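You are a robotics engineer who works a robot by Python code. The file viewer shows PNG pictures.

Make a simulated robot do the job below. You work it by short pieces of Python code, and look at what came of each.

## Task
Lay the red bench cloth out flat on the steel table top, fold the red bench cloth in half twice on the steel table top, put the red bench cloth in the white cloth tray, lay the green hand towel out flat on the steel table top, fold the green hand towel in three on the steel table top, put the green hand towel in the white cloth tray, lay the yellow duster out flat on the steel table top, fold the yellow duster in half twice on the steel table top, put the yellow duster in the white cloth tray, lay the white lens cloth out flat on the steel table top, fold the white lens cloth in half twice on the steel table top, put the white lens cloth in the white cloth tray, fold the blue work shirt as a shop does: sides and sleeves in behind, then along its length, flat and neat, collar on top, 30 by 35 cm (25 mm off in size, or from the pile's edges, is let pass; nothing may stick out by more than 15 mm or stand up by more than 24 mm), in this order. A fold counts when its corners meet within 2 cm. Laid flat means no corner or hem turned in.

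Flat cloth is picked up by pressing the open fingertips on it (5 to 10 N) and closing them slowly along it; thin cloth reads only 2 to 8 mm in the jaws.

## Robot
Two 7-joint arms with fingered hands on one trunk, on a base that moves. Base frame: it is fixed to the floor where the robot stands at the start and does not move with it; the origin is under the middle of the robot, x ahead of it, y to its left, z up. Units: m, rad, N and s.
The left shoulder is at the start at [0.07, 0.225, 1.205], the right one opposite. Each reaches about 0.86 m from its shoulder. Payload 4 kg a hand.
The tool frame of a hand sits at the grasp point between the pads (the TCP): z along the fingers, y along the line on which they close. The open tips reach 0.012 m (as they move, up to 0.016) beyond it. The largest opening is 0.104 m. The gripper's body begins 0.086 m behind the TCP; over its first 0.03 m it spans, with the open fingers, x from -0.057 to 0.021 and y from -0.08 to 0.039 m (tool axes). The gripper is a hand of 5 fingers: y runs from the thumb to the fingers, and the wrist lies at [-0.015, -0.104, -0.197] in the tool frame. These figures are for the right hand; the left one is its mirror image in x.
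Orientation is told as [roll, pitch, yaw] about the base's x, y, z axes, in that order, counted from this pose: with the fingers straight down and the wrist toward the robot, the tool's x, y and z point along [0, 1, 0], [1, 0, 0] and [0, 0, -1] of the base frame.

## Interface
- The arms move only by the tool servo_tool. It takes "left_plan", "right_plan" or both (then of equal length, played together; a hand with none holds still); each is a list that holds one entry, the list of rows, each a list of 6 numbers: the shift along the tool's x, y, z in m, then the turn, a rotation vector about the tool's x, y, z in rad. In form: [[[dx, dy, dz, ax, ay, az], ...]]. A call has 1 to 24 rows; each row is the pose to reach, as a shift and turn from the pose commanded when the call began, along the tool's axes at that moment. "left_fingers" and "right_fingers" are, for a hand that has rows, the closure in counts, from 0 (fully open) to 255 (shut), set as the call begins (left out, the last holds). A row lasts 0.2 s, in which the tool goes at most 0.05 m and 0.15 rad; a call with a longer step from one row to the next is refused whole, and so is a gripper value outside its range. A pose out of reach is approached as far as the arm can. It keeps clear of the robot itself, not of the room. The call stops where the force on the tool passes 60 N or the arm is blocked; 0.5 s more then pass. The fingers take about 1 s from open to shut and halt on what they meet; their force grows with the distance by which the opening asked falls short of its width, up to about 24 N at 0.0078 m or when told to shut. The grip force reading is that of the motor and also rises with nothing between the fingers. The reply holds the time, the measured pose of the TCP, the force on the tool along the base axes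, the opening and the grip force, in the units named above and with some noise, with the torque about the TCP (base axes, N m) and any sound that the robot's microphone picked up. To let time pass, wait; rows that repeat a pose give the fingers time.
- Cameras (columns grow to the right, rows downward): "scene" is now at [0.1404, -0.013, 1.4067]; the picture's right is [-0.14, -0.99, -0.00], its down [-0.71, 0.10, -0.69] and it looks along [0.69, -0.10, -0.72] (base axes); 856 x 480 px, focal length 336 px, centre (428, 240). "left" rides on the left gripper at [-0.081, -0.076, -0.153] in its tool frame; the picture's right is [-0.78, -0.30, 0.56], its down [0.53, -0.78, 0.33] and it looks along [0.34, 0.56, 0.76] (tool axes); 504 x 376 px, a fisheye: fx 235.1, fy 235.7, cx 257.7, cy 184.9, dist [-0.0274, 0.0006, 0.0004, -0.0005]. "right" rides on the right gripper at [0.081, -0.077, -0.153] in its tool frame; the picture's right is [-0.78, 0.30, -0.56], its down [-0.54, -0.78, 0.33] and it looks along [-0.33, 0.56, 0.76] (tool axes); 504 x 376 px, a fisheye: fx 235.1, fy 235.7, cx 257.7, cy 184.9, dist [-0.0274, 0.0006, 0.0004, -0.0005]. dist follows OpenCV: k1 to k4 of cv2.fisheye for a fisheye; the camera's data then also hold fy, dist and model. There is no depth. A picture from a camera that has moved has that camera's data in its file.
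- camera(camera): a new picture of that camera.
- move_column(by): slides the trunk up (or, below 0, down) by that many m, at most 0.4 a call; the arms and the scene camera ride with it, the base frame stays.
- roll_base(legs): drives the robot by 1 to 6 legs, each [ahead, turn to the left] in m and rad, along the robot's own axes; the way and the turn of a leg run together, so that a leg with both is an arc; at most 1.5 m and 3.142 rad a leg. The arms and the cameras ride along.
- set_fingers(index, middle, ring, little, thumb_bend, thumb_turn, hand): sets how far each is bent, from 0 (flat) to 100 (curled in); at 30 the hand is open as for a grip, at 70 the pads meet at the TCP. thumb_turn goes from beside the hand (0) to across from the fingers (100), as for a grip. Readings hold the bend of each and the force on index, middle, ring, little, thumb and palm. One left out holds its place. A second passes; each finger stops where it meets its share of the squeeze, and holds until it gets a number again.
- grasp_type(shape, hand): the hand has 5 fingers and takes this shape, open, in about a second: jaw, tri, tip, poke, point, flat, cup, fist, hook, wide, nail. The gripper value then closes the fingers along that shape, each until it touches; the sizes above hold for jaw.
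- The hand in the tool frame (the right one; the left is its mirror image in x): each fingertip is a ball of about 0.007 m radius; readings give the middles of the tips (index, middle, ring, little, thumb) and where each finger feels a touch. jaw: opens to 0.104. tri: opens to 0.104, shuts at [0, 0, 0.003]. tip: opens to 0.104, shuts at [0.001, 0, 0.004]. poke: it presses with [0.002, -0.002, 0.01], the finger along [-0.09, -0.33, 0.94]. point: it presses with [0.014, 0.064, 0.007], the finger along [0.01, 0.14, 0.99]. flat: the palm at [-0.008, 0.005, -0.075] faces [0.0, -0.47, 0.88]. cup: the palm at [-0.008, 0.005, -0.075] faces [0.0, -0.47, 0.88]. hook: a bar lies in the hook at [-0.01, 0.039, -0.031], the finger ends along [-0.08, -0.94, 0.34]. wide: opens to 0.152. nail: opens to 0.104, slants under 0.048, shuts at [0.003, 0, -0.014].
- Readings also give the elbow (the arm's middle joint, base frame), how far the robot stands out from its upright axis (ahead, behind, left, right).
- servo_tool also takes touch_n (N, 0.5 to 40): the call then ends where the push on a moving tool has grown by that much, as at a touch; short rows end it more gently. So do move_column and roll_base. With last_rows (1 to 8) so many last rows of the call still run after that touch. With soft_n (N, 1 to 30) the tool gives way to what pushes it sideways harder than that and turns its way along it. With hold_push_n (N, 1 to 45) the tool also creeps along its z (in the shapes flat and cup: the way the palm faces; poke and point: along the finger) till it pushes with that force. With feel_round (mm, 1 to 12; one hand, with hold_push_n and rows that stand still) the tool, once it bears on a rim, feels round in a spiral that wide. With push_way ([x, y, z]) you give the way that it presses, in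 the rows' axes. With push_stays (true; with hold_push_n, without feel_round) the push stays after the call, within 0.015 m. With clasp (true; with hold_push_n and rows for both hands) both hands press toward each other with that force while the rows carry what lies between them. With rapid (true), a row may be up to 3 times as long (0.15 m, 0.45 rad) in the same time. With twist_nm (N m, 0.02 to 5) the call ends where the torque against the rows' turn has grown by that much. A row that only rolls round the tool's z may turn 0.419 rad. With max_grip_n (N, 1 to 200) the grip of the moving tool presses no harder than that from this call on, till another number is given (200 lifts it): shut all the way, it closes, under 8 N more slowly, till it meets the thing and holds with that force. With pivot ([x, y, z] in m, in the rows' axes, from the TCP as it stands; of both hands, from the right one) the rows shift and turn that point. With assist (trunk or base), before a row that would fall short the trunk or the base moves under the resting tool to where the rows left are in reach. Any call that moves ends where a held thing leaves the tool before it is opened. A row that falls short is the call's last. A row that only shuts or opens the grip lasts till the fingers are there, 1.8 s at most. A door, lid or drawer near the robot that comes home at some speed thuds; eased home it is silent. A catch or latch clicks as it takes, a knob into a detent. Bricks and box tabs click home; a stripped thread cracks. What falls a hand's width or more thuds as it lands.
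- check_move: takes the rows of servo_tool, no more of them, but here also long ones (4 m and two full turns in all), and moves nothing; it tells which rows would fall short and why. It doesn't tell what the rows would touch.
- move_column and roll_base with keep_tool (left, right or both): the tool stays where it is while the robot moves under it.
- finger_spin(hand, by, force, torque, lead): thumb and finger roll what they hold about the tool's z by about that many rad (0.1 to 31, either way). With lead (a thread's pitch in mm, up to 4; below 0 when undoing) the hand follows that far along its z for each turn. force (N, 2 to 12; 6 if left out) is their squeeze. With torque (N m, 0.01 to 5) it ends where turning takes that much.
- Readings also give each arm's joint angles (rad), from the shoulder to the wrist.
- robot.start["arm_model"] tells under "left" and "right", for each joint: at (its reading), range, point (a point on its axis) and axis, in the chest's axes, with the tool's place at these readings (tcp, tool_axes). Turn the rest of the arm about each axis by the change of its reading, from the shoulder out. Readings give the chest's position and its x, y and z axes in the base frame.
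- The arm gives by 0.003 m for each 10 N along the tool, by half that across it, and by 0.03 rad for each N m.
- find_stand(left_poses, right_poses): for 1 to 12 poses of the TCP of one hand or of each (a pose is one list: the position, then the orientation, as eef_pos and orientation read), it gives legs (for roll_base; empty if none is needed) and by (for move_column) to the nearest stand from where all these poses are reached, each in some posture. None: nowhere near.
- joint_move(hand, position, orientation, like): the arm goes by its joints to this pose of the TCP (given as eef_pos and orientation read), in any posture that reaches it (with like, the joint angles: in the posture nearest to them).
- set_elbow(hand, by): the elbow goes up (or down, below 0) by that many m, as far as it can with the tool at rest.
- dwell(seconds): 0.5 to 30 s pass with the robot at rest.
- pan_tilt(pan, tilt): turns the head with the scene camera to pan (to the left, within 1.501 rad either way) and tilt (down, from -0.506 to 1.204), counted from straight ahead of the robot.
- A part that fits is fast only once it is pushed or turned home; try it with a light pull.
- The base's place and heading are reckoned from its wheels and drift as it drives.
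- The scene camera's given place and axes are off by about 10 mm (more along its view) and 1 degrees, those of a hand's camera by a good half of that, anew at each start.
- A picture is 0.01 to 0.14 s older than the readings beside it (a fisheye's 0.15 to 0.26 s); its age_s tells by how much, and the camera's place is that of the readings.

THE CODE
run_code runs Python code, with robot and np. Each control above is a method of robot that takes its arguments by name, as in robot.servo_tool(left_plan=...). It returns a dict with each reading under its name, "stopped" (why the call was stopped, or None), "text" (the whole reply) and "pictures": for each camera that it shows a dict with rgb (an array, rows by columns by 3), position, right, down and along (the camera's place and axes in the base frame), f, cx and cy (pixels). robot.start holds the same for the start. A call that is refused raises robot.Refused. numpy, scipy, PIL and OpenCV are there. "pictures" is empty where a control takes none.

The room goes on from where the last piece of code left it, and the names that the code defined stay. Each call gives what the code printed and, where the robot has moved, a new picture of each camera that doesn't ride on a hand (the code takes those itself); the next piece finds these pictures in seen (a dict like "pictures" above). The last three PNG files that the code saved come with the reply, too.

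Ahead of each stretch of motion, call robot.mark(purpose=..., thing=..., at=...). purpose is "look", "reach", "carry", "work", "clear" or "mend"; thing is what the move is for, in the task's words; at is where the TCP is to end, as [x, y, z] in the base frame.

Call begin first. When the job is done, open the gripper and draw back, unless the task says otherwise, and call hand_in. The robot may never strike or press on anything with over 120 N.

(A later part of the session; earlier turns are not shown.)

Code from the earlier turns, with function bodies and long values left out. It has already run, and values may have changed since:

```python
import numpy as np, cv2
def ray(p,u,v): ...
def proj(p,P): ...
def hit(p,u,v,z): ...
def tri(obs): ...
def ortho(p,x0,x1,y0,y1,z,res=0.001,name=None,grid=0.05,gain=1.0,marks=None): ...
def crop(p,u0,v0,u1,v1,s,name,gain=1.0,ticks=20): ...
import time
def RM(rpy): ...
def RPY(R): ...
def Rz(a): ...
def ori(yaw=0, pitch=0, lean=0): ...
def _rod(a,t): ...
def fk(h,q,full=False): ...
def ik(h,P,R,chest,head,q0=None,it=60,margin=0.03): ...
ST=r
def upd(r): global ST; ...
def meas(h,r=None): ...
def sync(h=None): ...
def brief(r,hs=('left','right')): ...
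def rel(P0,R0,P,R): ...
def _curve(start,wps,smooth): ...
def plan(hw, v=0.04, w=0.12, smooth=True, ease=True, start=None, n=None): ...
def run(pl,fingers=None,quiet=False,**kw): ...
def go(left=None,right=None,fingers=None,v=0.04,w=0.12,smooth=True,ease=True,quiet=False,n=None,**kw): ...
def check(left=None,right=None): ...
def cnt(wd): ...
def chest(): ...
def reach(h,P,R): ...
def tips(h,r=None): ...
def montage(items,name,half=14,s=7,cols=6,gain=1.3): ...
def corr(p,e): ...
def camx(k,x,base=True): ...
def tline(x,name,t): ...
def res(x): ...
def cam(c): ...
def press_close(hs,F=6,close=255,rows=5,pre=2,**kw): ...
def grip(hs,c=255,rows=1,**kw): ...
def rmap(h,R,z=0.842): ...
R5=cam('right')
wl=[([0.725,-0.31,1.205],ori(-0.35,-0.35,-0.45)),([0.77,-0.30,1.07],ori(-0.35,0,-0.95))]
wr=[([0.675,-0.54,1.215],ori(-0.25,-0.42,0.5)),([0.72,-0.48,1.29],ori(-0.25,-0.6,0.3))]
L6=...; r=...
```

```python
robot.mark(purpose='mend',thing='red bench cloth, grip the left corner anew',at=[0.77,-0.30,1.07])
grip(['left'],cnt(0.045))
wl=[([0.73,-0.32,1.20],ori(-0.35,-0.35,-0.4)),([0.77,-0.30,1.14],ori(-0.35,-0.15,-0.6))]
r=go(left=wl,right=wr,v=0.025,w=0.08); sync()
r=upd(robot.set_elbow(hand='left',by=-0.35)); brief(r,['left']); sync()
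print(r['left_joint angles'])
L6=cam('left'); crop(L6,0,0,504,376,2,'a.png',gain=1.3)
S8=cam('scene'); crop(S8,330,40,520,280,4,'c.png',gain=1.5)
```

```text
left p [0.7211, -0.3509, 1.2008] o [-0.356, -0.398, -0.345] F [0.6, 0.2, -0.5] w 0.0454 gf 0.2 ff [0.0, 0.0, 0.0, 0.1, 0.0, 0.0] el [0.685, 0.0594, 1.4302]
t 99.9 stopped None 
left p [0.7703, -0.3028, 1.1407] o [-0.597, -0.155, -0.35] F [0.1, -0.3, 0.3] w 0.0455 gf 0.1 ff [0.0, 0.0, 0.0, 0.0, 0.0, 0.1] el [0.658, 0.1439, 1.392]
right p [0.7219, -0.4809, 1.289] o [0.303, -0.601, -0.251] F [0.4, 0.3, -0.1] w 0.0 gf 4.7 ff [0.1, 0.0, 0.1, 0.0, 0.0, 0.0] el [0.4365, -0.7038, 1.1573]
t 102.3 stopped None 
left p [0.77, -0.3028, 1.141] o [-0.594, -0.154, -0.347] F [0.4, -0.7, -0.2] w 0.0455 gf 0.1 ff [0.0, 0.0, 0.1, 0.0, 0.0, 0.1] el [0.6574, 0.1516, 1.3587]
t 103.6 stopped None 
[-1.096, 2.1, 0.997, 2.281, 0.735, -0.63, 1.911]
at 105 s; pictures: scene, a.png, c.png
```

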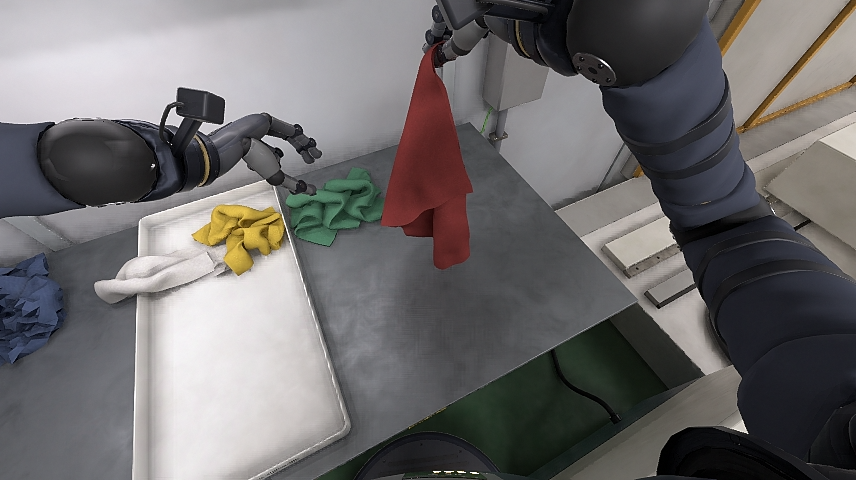

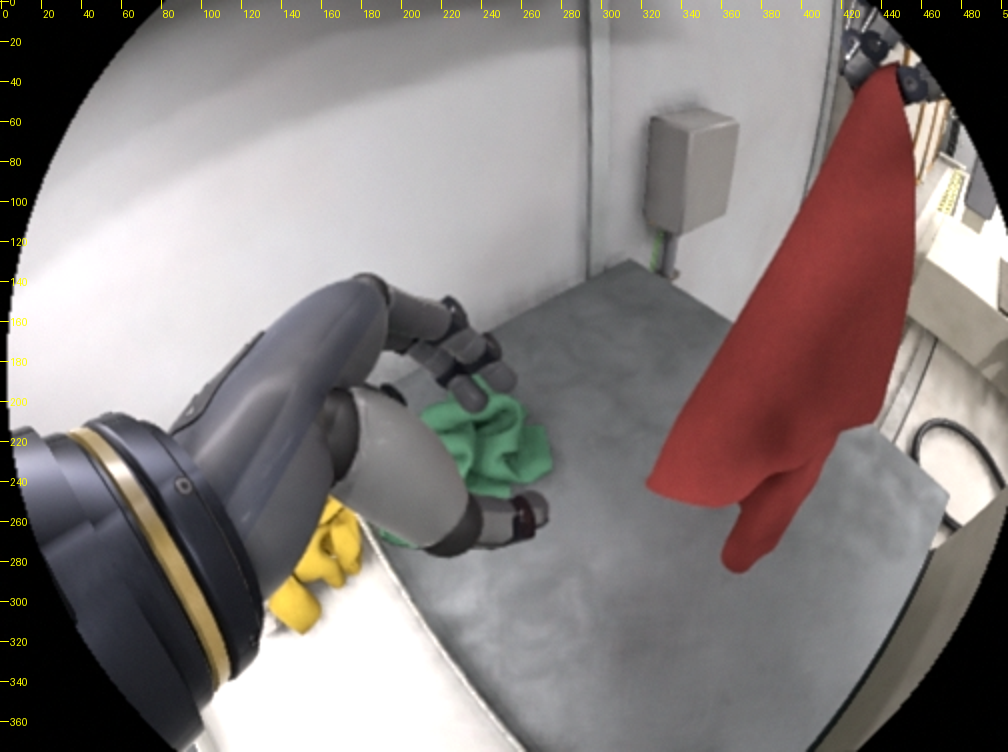

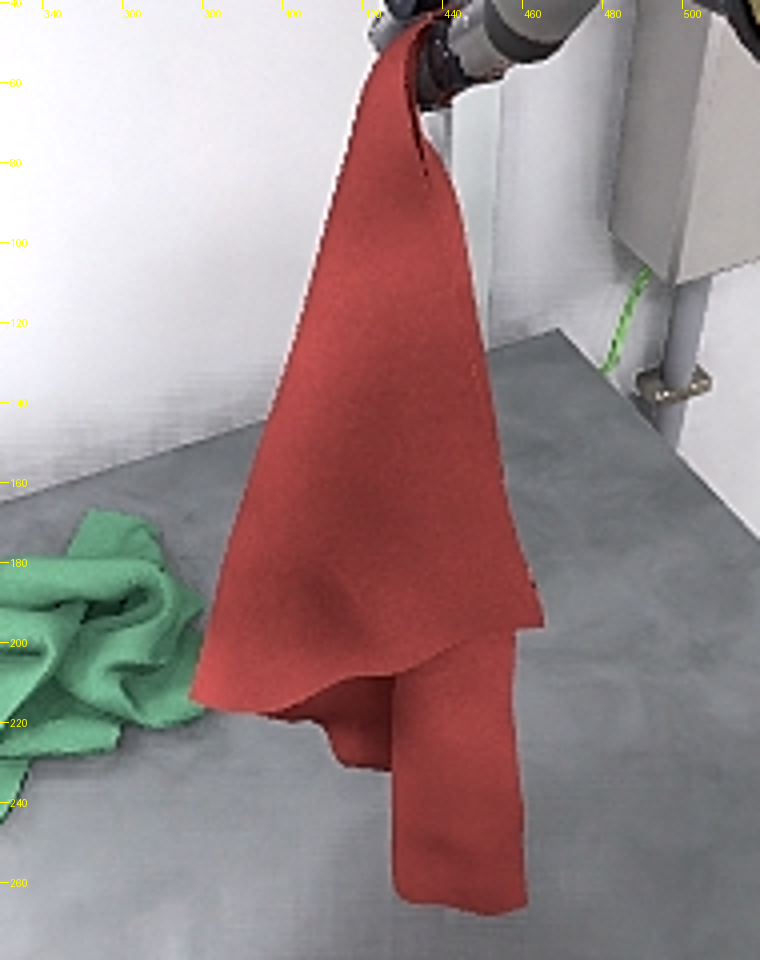

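```python
S8=cam('scene');L6=cam('left');R5=cam('right')
crop(S8,370,150,490,280,7,'c.png',gain=1.5)
crop(L6,310,170,460,300,6,'a.png',gain=1.5)
crop(R5,0,0,504,376,2,'b.png',gain=1.5)
print(tri([(L6,322,242),(S8,382,222)]),tri([(L6,438,211),(S8,472,191)]),tri([(L6,368,286),(S8,437,268)]))
c,hd=chest()
for q0 in ([0.6,0.6,0,1.5,0.8,-1.3,0.3],[0.25,0.43,-0.3,2.2,0.78,-1.07,1.0],[0.7,0.3,-0.5,1.8,0.5,-0.8,1.0]):
    print(ik('left',[0.75,-0.33,1.08],ori(-0.35,0,-0.95),c,hd,q0))
```

```text
(array([ 0.751 , -0.3934,  1.0091]), [0.008, 0.008]) (array([ 0.6538, -0.5027,  1.1035]), [0.0081, 0.0081]) (array([ 0.6627, -0.4521,  0.9178]), [0.0043, 0.0043])
(array([ 0.2203,  0.2266, -0.0556,  2.1714,  0.8415, -1.371 ,  0.7653]), 6.821578086604625e-05, array([ 0.5148, -0.0086,  0.9766]))
(array([ 0.2686,  0.5186, -0.2512,  2.1716,  0.9201, -1.1292,  0.9747]), 0.00011454111183388726, array([0.5503, 0.0702, 1.0127]))
(array([ 0.3192,  0.6516, -0.3626,  2.1712,  0.9404, -1.0106,  1.0747]), 2.5883099109107507e-05, array([0.5684, 0.1011, 1.039 ]))
at 110 s; pictures: c.png, a.png, b.png
```

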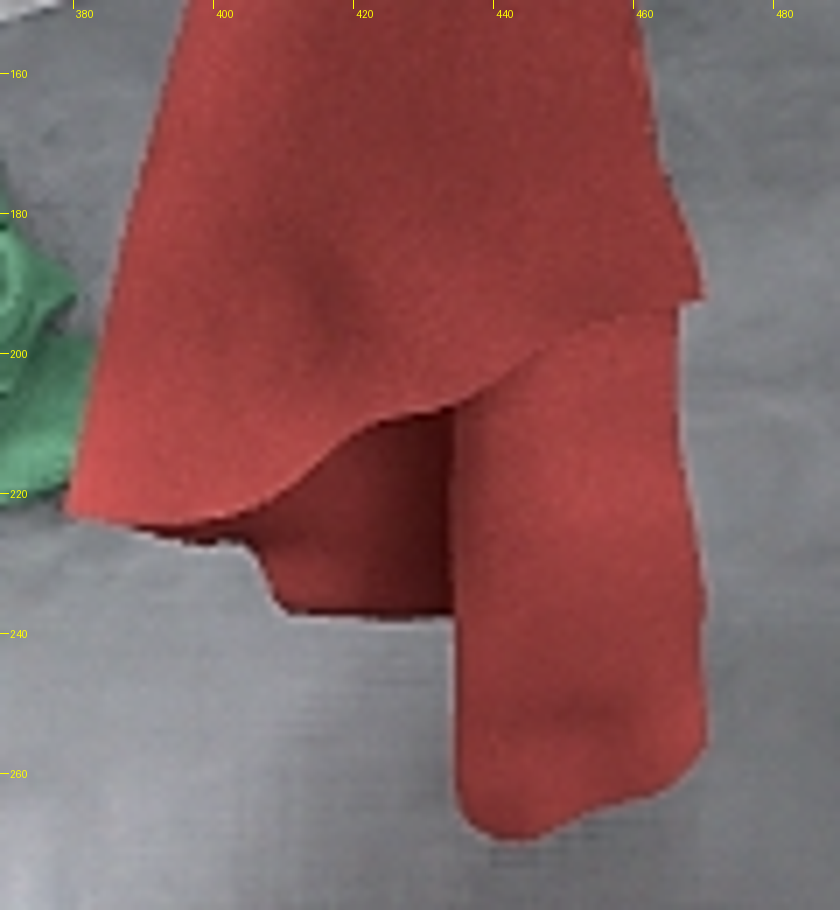

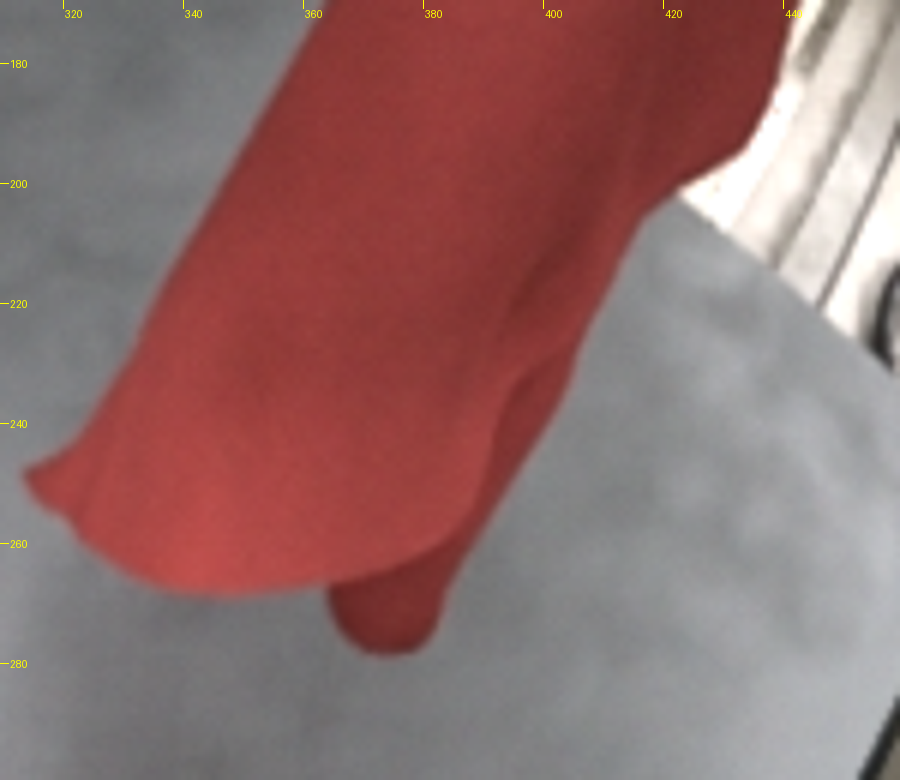

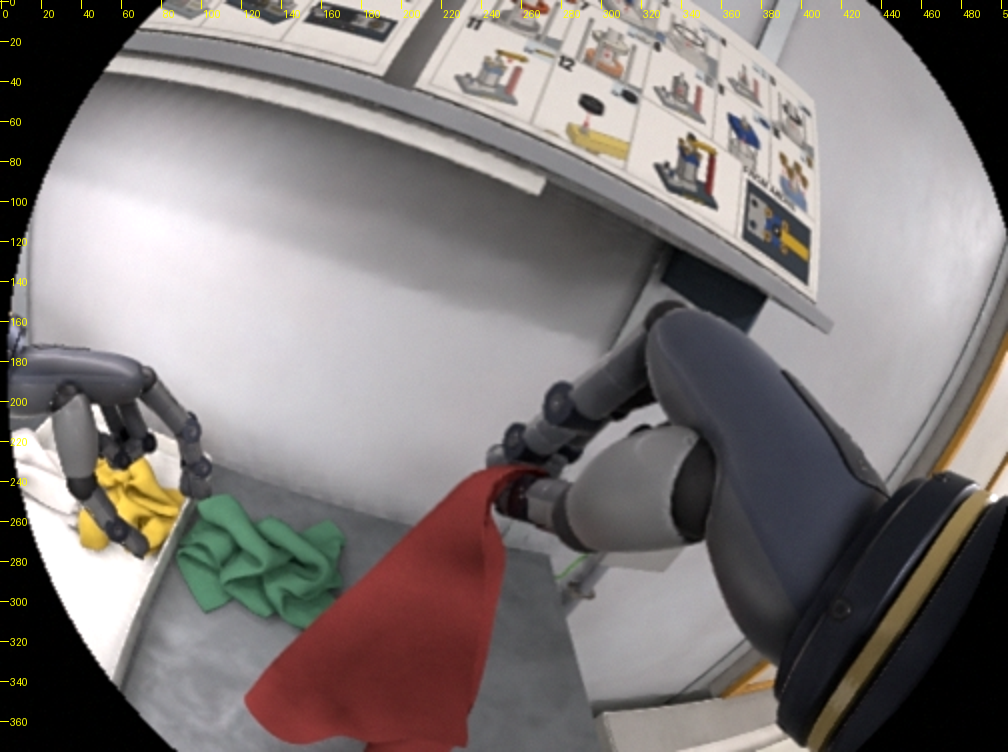

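```python
R_=ori(-0.35,0,-0.95)
r=upd(robot.joint_move(hand='left',position=[0.77,-0.29,1.07],orientation=[float(v) for v in RPY(R_)],like=[0.32,0.65,-0.36,2.1,0.94,-1.0,1.07])); brief(r); sync()
print(r['left_joint angles'])
time.sleep(2)
S8=cam('scene');L6=cam('left')
crop(S8,360,30,500,290,4,'c.png',gain=1.5)
crop(L6,220,0,504,330,3,'a.png',gain=1.5)
```

```text
left p [0.7705, -0.2912, 1.0706] o [-0.951, 0.0, -0.35] F [0.2, -0.4, 0.7] w 0.0455 gf 0.0 ff [0.0, 0.0, 0.0, 0.0, 0.1, 0.0] el [0.5791, 0.1686, 1.1011]
right p [0.7222, -0.4806, 1.2878] o [0.303, -0.601, -0.251] F [-0.2, -0.4, 0.9] w 0.0 gf 5.1 ff [0.0, 0.0, 0.0, 0.0, 0.0, 0.1] el [0.4336, -0.7047, 1.1602]
t 117.8 stopped None 
[0.358, 0.93, -0.485, 2.117, 1.119, -0.745, 1.065]
at 118 s; pictures: scene, c.png, a.png
```

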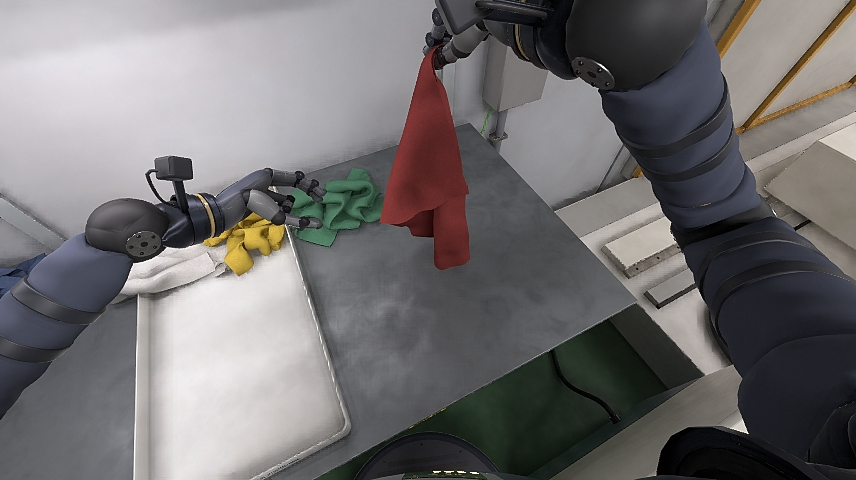

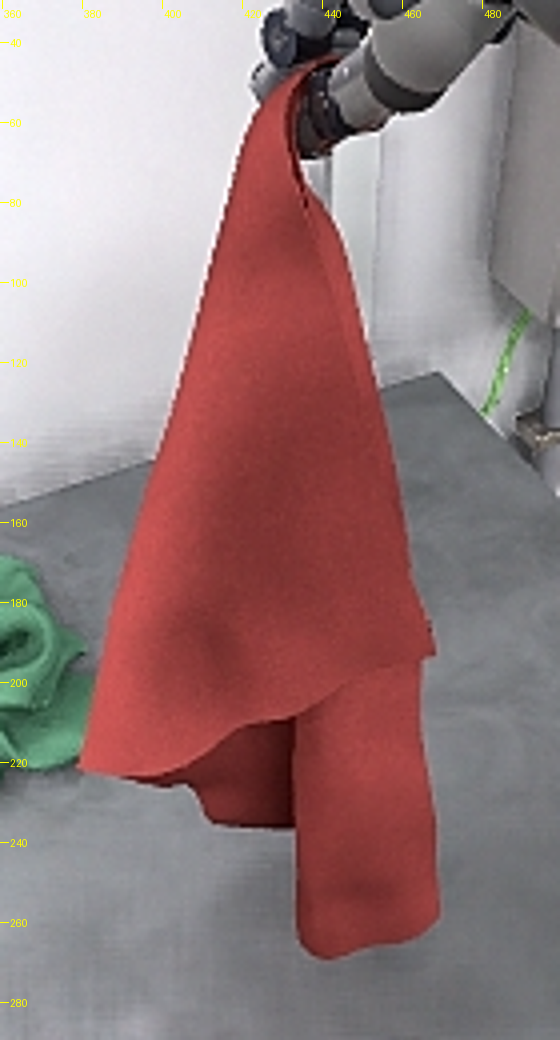

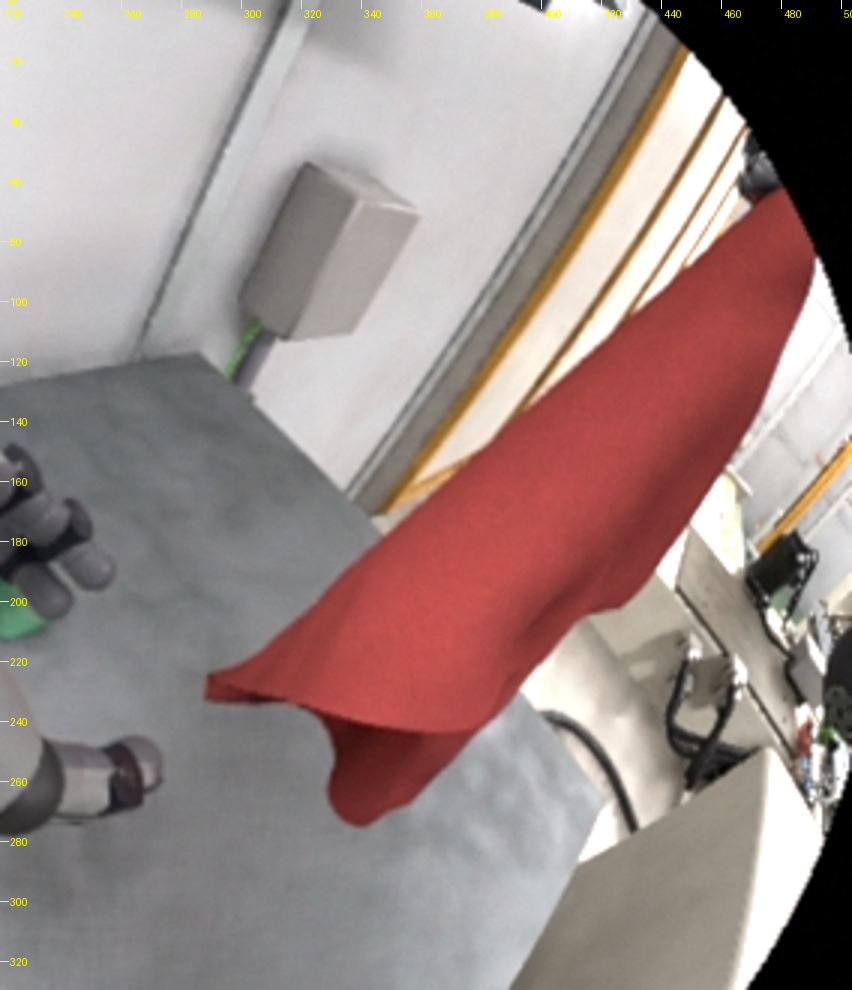

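```python
Pp=meas('right')[0]
for a,b in [((428,201),(468,193)),((288,228),(379,221)),((340,275),(442,269)),((380,243),(425,210))]:
    X,e=tri([(L6,*a),(S8,*b)]); print(X,e,np.linalg.norm(X-Pp))
R5=cam('right'); crop(R5,100,200,320,376,4,'b.png',gain=1.8)
```

```text
[ 0.6616 -0.5038  1.1046] [0.0, 0.0] 0.1943508923807594
[ 0.7681 -0.3864  0.9846] [0.0022, 0.0022] 0.3207856875782025
[ 0.6599 -0.4638  0.9161] [0.0011, 0.0011] 0.37724736375270124
[ 0.6804 -0.4361  1.0603] [0.0149, 0.0149] 0.23558702214740376
at 118 s; pictures: b.png
```

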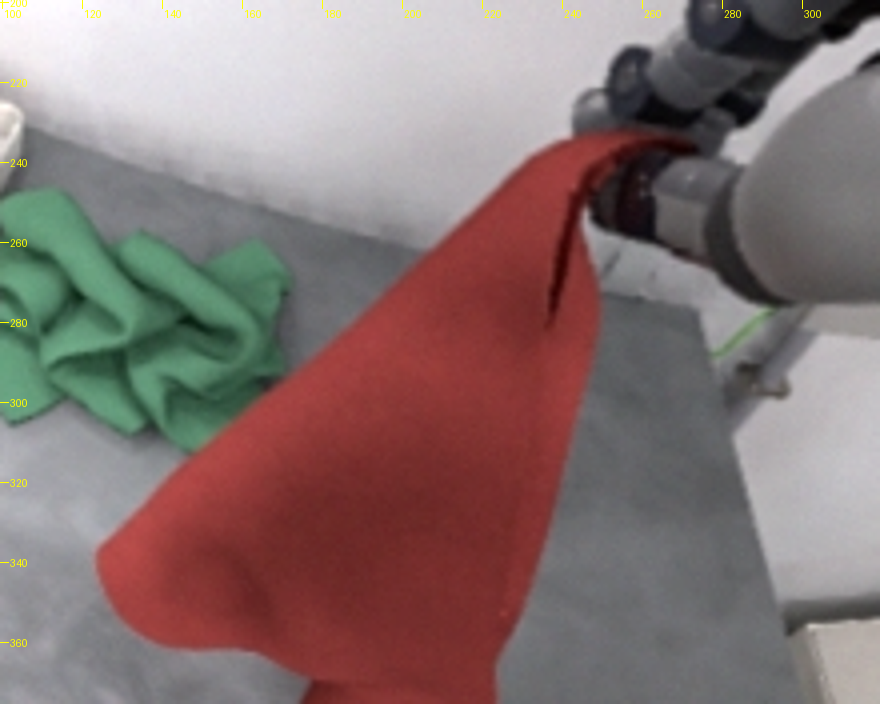

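```python
wr=[([0.72,-0.48,1.29],ori(1.05,-0.6,0.1))]
r=check(right=wr)
if 'every row is in reach' in r['text']:
    robot.mark(purpose='look',thing='red bench cloth, its back',at=wr[-1][0])
    go(right=wr,w=0.11); sync(); time.sleep(2.5)
    S8=cam('scene');L6=cam('left')
    crop(S8,350,30,520,290,4,'c.png',gain=1.5)
    crop(L6,220,0,504,330,3,'a.png',gain=1.5)
```

```text
every row is in reach
right fingertips at the last pose, as now bent (base frame): [[0.71, -0.474, 1.289], [0.729, -0.481, 1.289], [0.726, -0.531, 1.339], [0.735, -0.54, 1.341], [0.715, -0.486, 1.283]]
right p [0.7181, -0.4814, 1.2912] o [0.104, -0.605, 1.047] F [-0.7, 0.4, 0.7] w 0.0 gf 4.9 ff [0.0, 0.1, 0.0, 0.0, 0.1, 0.1] el [0.4382, -0.708, 1.1689]
t 121.3 stopped None
at 123 s; pictures: scene, c.png, a.png
```

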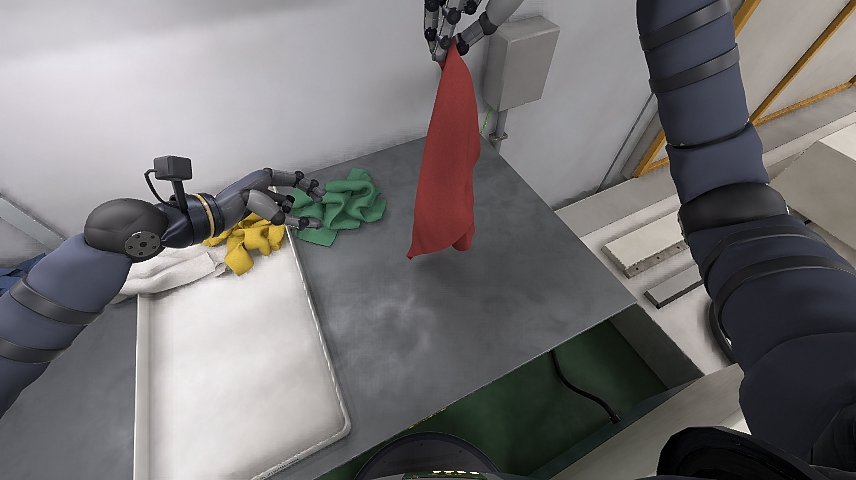

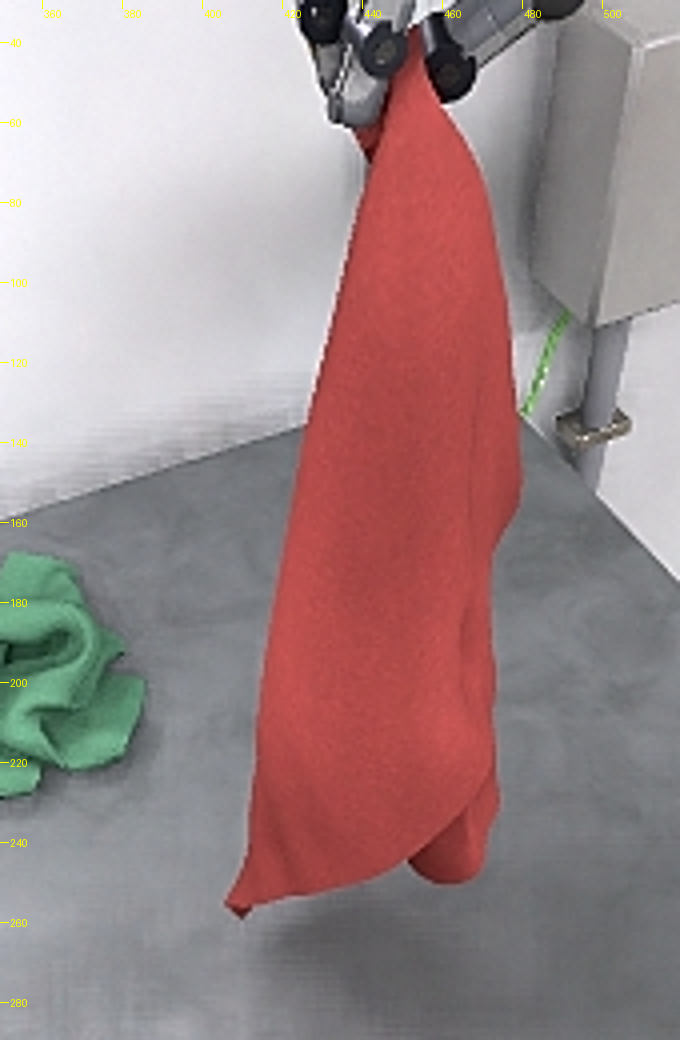

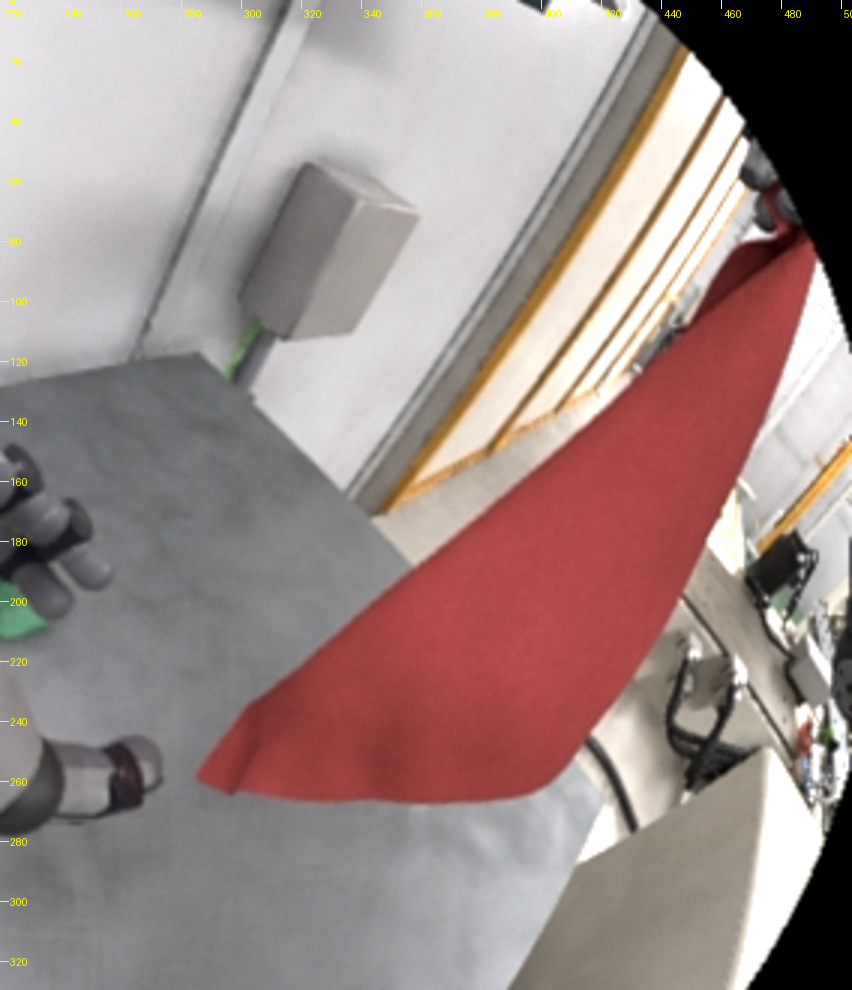

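```python
Pp=meas('right')[0]
S8=cam('scene');L6=cam('left');R5=cam('right')
crop(S8,390,190,500,280,8,'c.png',gain=1.6)
crop(L6,270,200,430,300,6,'a.png',gain=1.5)
crop(R5,60,150,330,376,4,'b.png',gain=1.8)
for a,b in [((286,258),(406,255))]:
    X,e=tri([(L6,*a),(S8,*b)]); print(X,e,np.linalg.norm(X-Pp))
```

```text
[ 0.744  -0.4239  0.8791] [0.001, 0.001] 0.4168877752959704
at 123 s; pictures: c.png, a.png, b.png
```

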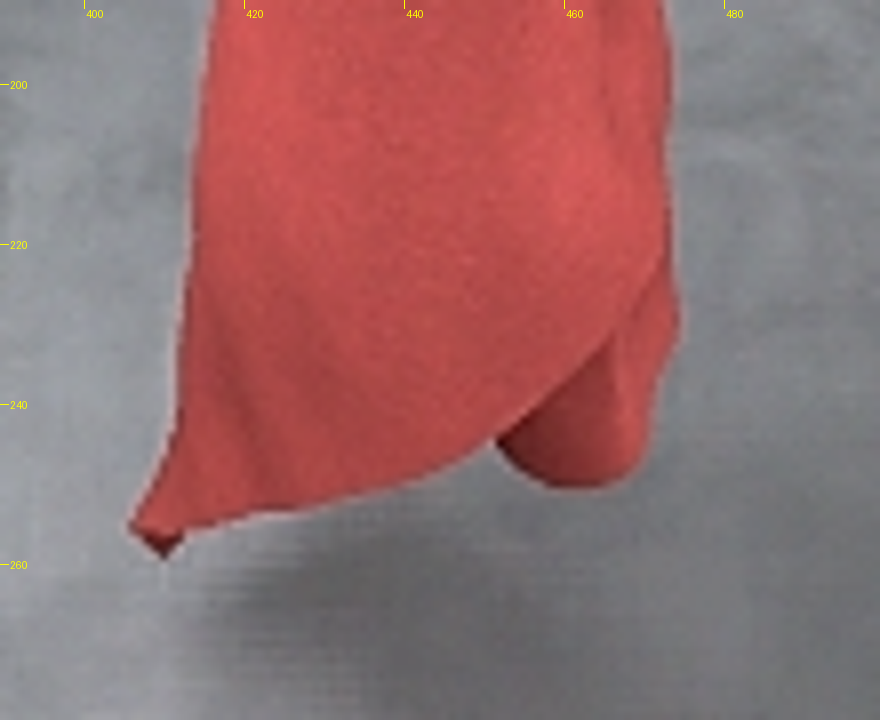

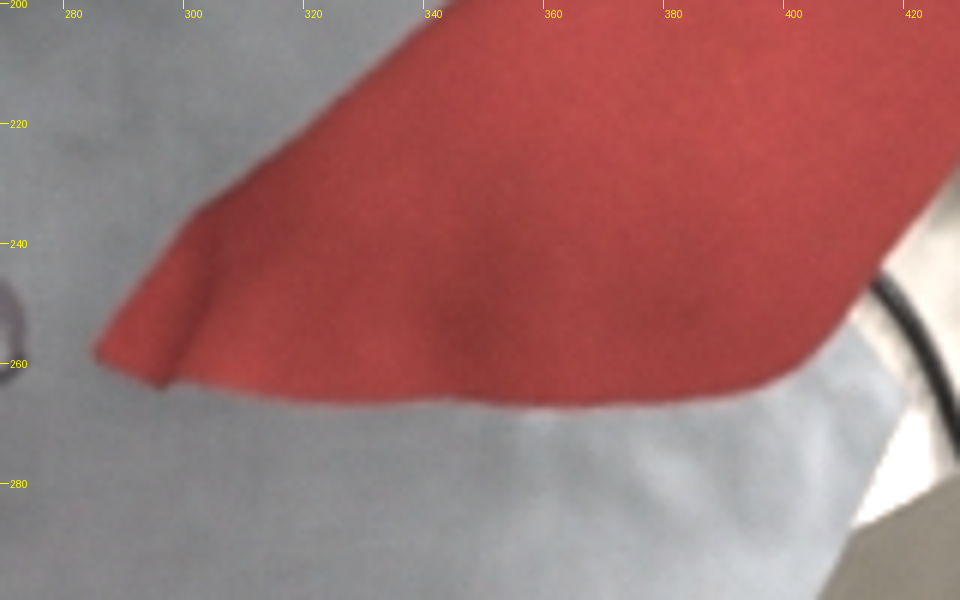

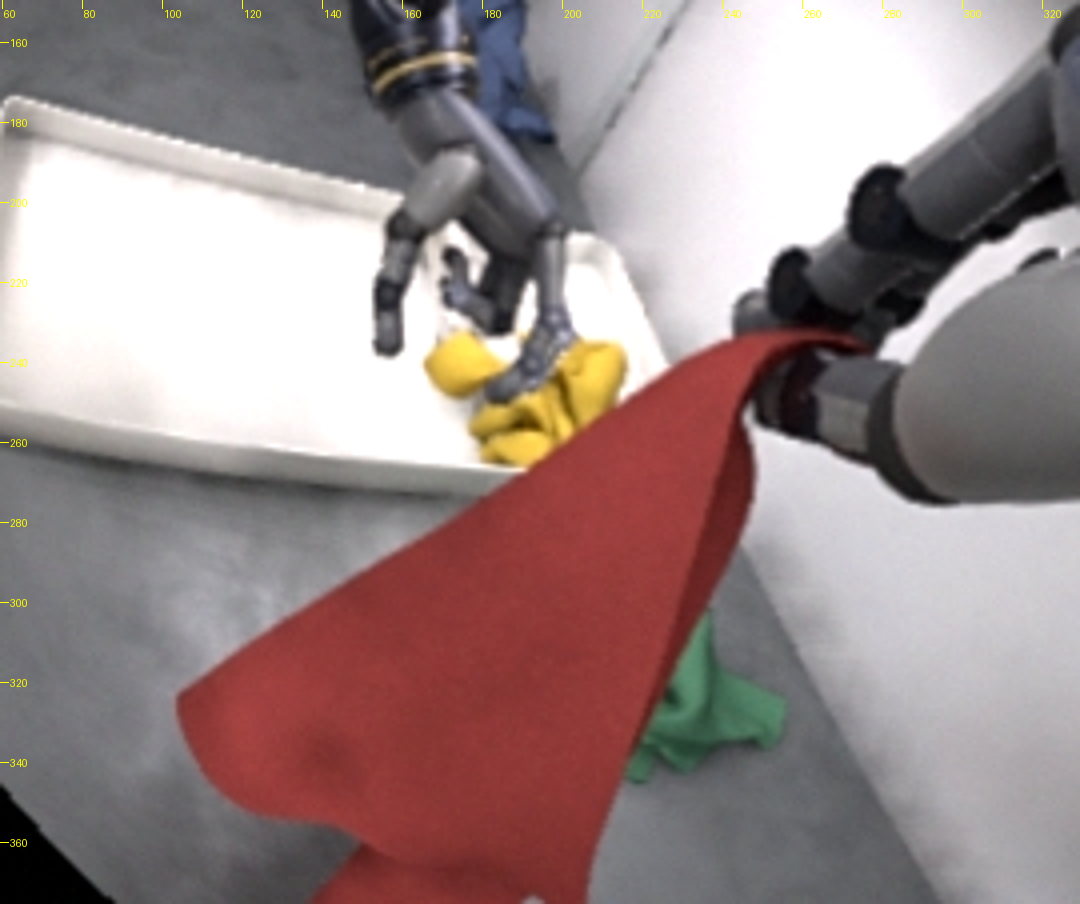

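```python
for cand in (ori(-1.0,-0.5,-0.45),ori(-0.8,-0.6,-0.5),ori(-0.6,-0.7,-0.5)):
    wr=[([0.72,-0.50,1.29],ori(0.1,-0.6,-0.1)),([0.73,-0.52,1.29],cand)]
    r=check(right=wr)
    if 'every row is in reach' in r['text']:
        robot.mark(purpose='work',thing='red bench cloth, open it',at=wr[-1][0])
        go(right=wr,w=0.135); sync(); time.sleep(2.5)
        S8=cam('scene');L6=cam('left')
        crop(S8,370,30,540,290,4,'c.png',gain=1.5)
        crop(L6,220,0,504,330,3,'a.png',gain=1.5)
        break
```

```text
every row is in reach
right fingertips at the last pose, as now bent (base frame): [[0.738, -0.521, 1.284], [0.724, -0.528, 1.292], [0.714, -0.486, 1.348], [0.704, -0.486, 1.356], [0.724, -0.516, 1.283]]
right p [0.7297, -0.5197, 1.2915] o [-0.455, -0.506, -0.996] F [-0.1, 0.8, -0.2] w 0.0 gf 5.5 ff [0.1, 0.0, 0.0, 0.1, 0.1, 0.1] el [0.4921, -0.543, 1.4947]
t 127.8 stopped None
at 132 s; pictures: scene, c.png, a.png
```

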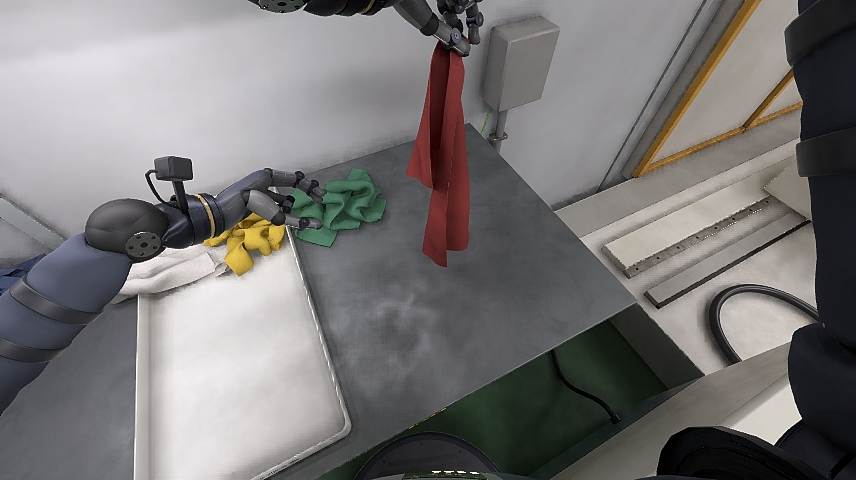

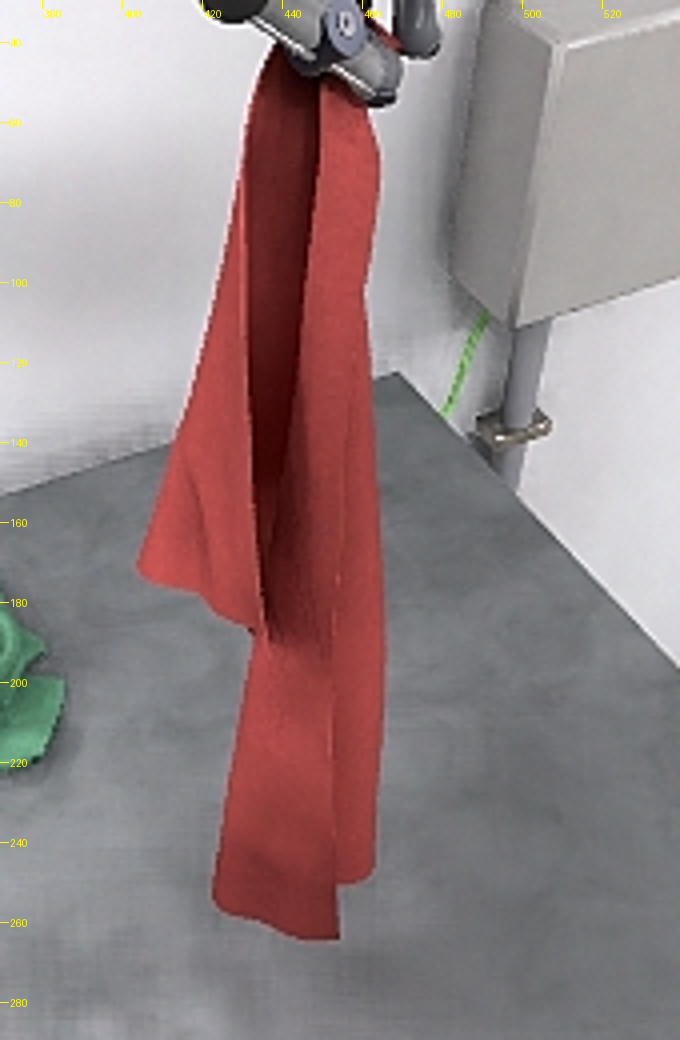

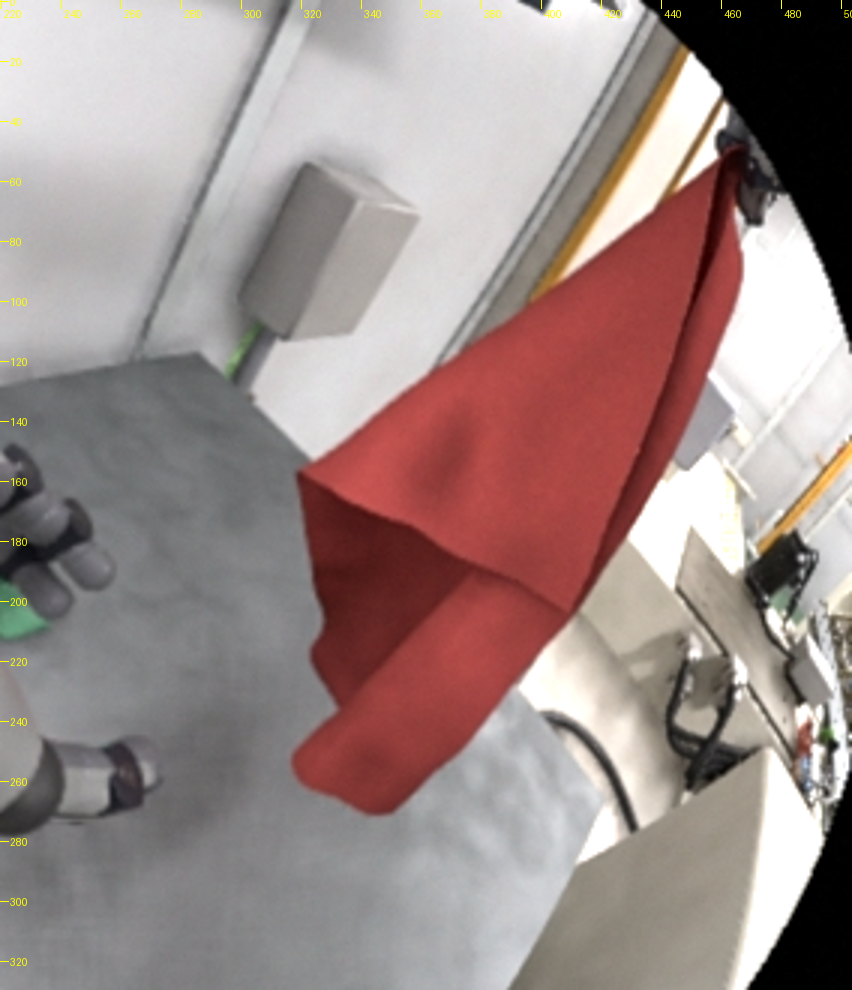

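```python
Pp=meas('right')[0]
S8=cam('scene');L6=cam('left')
crop(S8,395,140,475,280,6,'c.png',gain=1.6)
crop(L6,310,140,440,280,6,'a.png',gain=1.5)
for a,b in [((410,204),(436,190)),((319,157),(404,172)),((345,271),(454,264))]:
    X,e=tri([(L6,*a),(S8,*b)]); print(X,e,np.linalg.norm(X-Pp))
print(ST['right_joint angles'])
```

```text
[ 0.6842 -0.4609  1.1043] [0.0047, 0.0047] 0.201459311232134
[ 0.8151 -0.463   1.0425] [0.0025, 0.0025] 0.26931960989071
[ 0.659  -0.4883  0.9113] [0.0051, 0.0051] 0.3880138697730779
[2.283, 0.014, -2.065, 1.573, 1.388, -2.014, 1.775]
at 136 s; pictures: c.png, a.png
```

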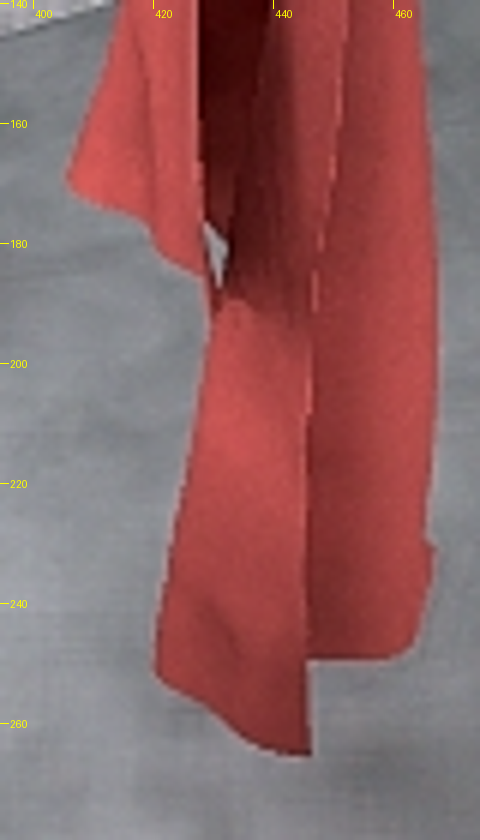

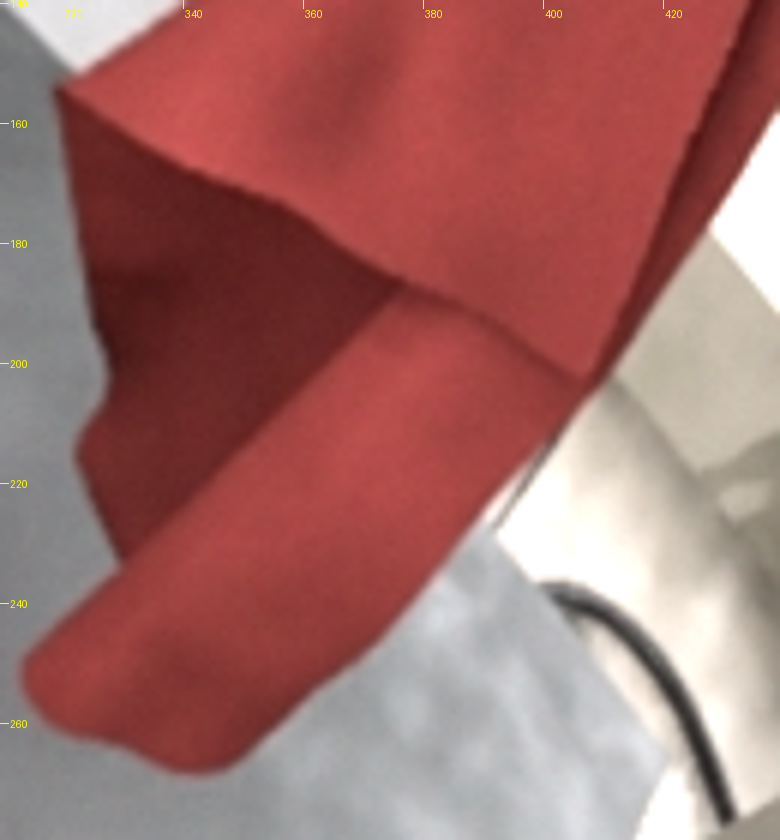

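```python
A=np.array([0.684,-0.457,1.105])
for yaw,lean in((-1.8,1.0),(-1.7,0.8),(-1.6,0.6)):
    Rg=ori(yaw,0,lean)
    G=A+np.array([0.015,0.0,0.014])
    wl=[([0.70,-0.34,1.10],ori(-1.0,0,0.0)),(G-0.06*Rg[:,2],Rg)]
    r=check(left=wl+[(G,Rg)])
    if 'every row is in reach' in r['text']:
        robot.mark(purpose='reach',thing='red bench cloth, corner',at=[float(v) for v in G])
        go(left=wl,w=0.13,fingers={'left':cnt(0.036)}); sync(); time.sleep(1.5)
        S8=cam('scene');L6=cam('left')
        crop(S8,370,110,500,280,5,'c.png',gain=1.5)
        crop(L6,150,60,400,330,3,'a.png',gain=1.5)
        break
```

```text
every row is in reach
left fingertips at the last pose, as now bent (base frame): [[0.692, -0.486, 1.111], [0.701, -0.488, 1.125], [0.669, -0.443, 1.17], [0.67, -0.442, 1.184], [0.709, -0.427, 1.118]]
left p [0.6501, -0.4474, 1.151] o [1.005, 0.0, -1.801] F [-0.1, 0.0, 0.2] w 0.0367 gf 0.0 ff [0.0, 0.1, 0.0, 0.0, 0.1, 0.0] el [0.7268, -0.0824, 1.2216]
t 145.3 stopped None
at 146 s; pictures: scene, c.png, a.png
```

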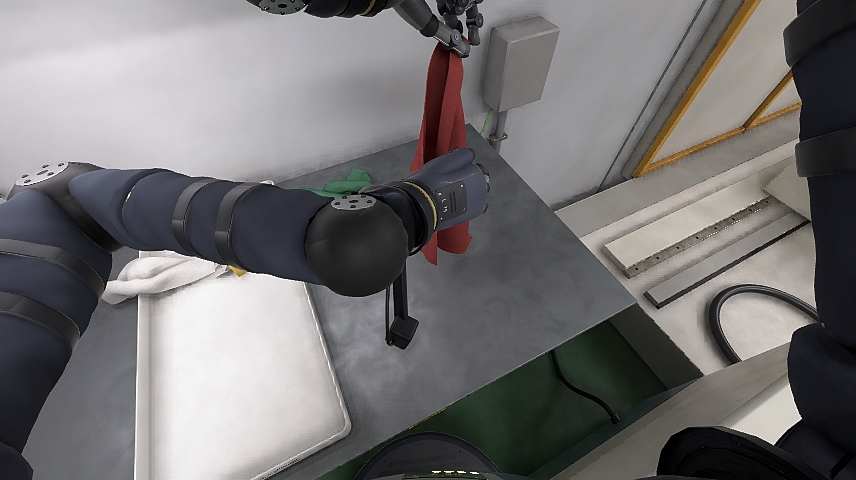

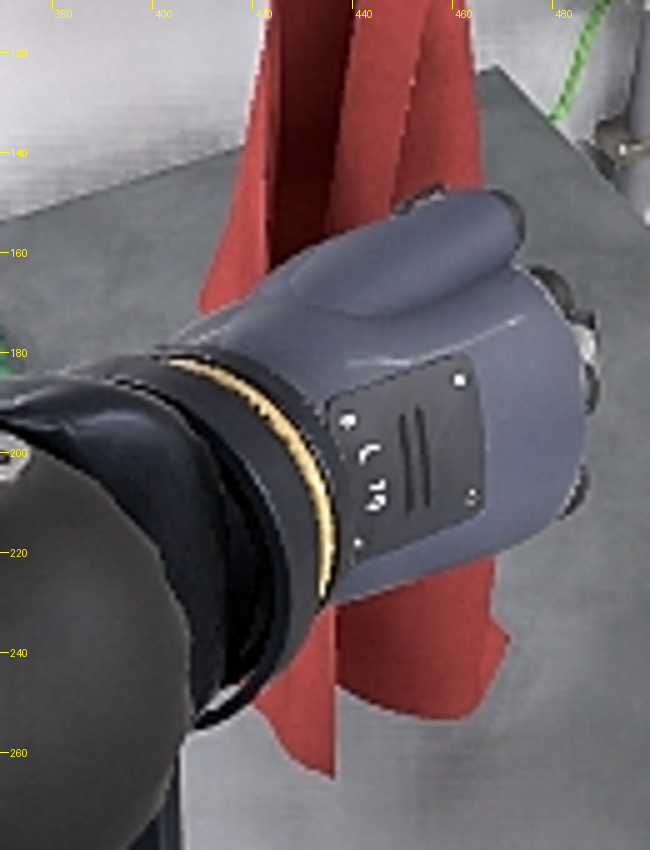

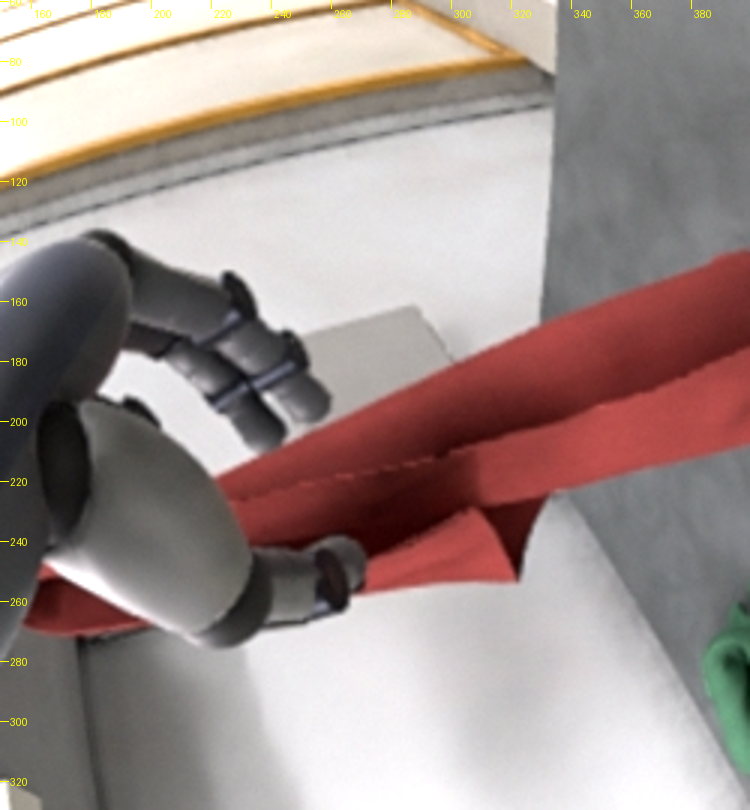

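```python
its=[];Ls=[];Ss=[]
for i in range(5):
    L_=cam('left'); S_=cam('scene'); Ls.append(L_); Ss.append(S_); its.append((L_,(307,229),'L%d'%i))
for i in range(5): its.append((Ss[i],(430,150),'S%d'%i))
montage(its,'a.png',half=25,s=4,cols=5,gain=1.6)
o,d=ray(Ls[-1],307,229); print(o,d)
for z in (1.095,1.105,1.115): print(hit(Ls[-1],307,229,z))
print(proj(Ls[-1],A), [o+d*t for t in (0.2,0.22,0.24,0.26)])
```

```text
[ 0.5001 -0.3236  1.1606] [ 0.8044 -0.5288 -0.2707]
[ 0.695  -0.4517  1.095 ]
[ 0.6653 -0.4322  1.105 ]
[ 0.6356 -0.4126  1.115 ]
[296.1418 221.5401] [array([ 0.661 , -0.4293,  1.1065]), array([ 0.6771, -0.4399,  1.101 ]), array([ 0.6931, -0.4505,  1.0956]), array([ 0.7092, -0.461 ,  1.0902])]
at 146 s; pictures: a.png
```

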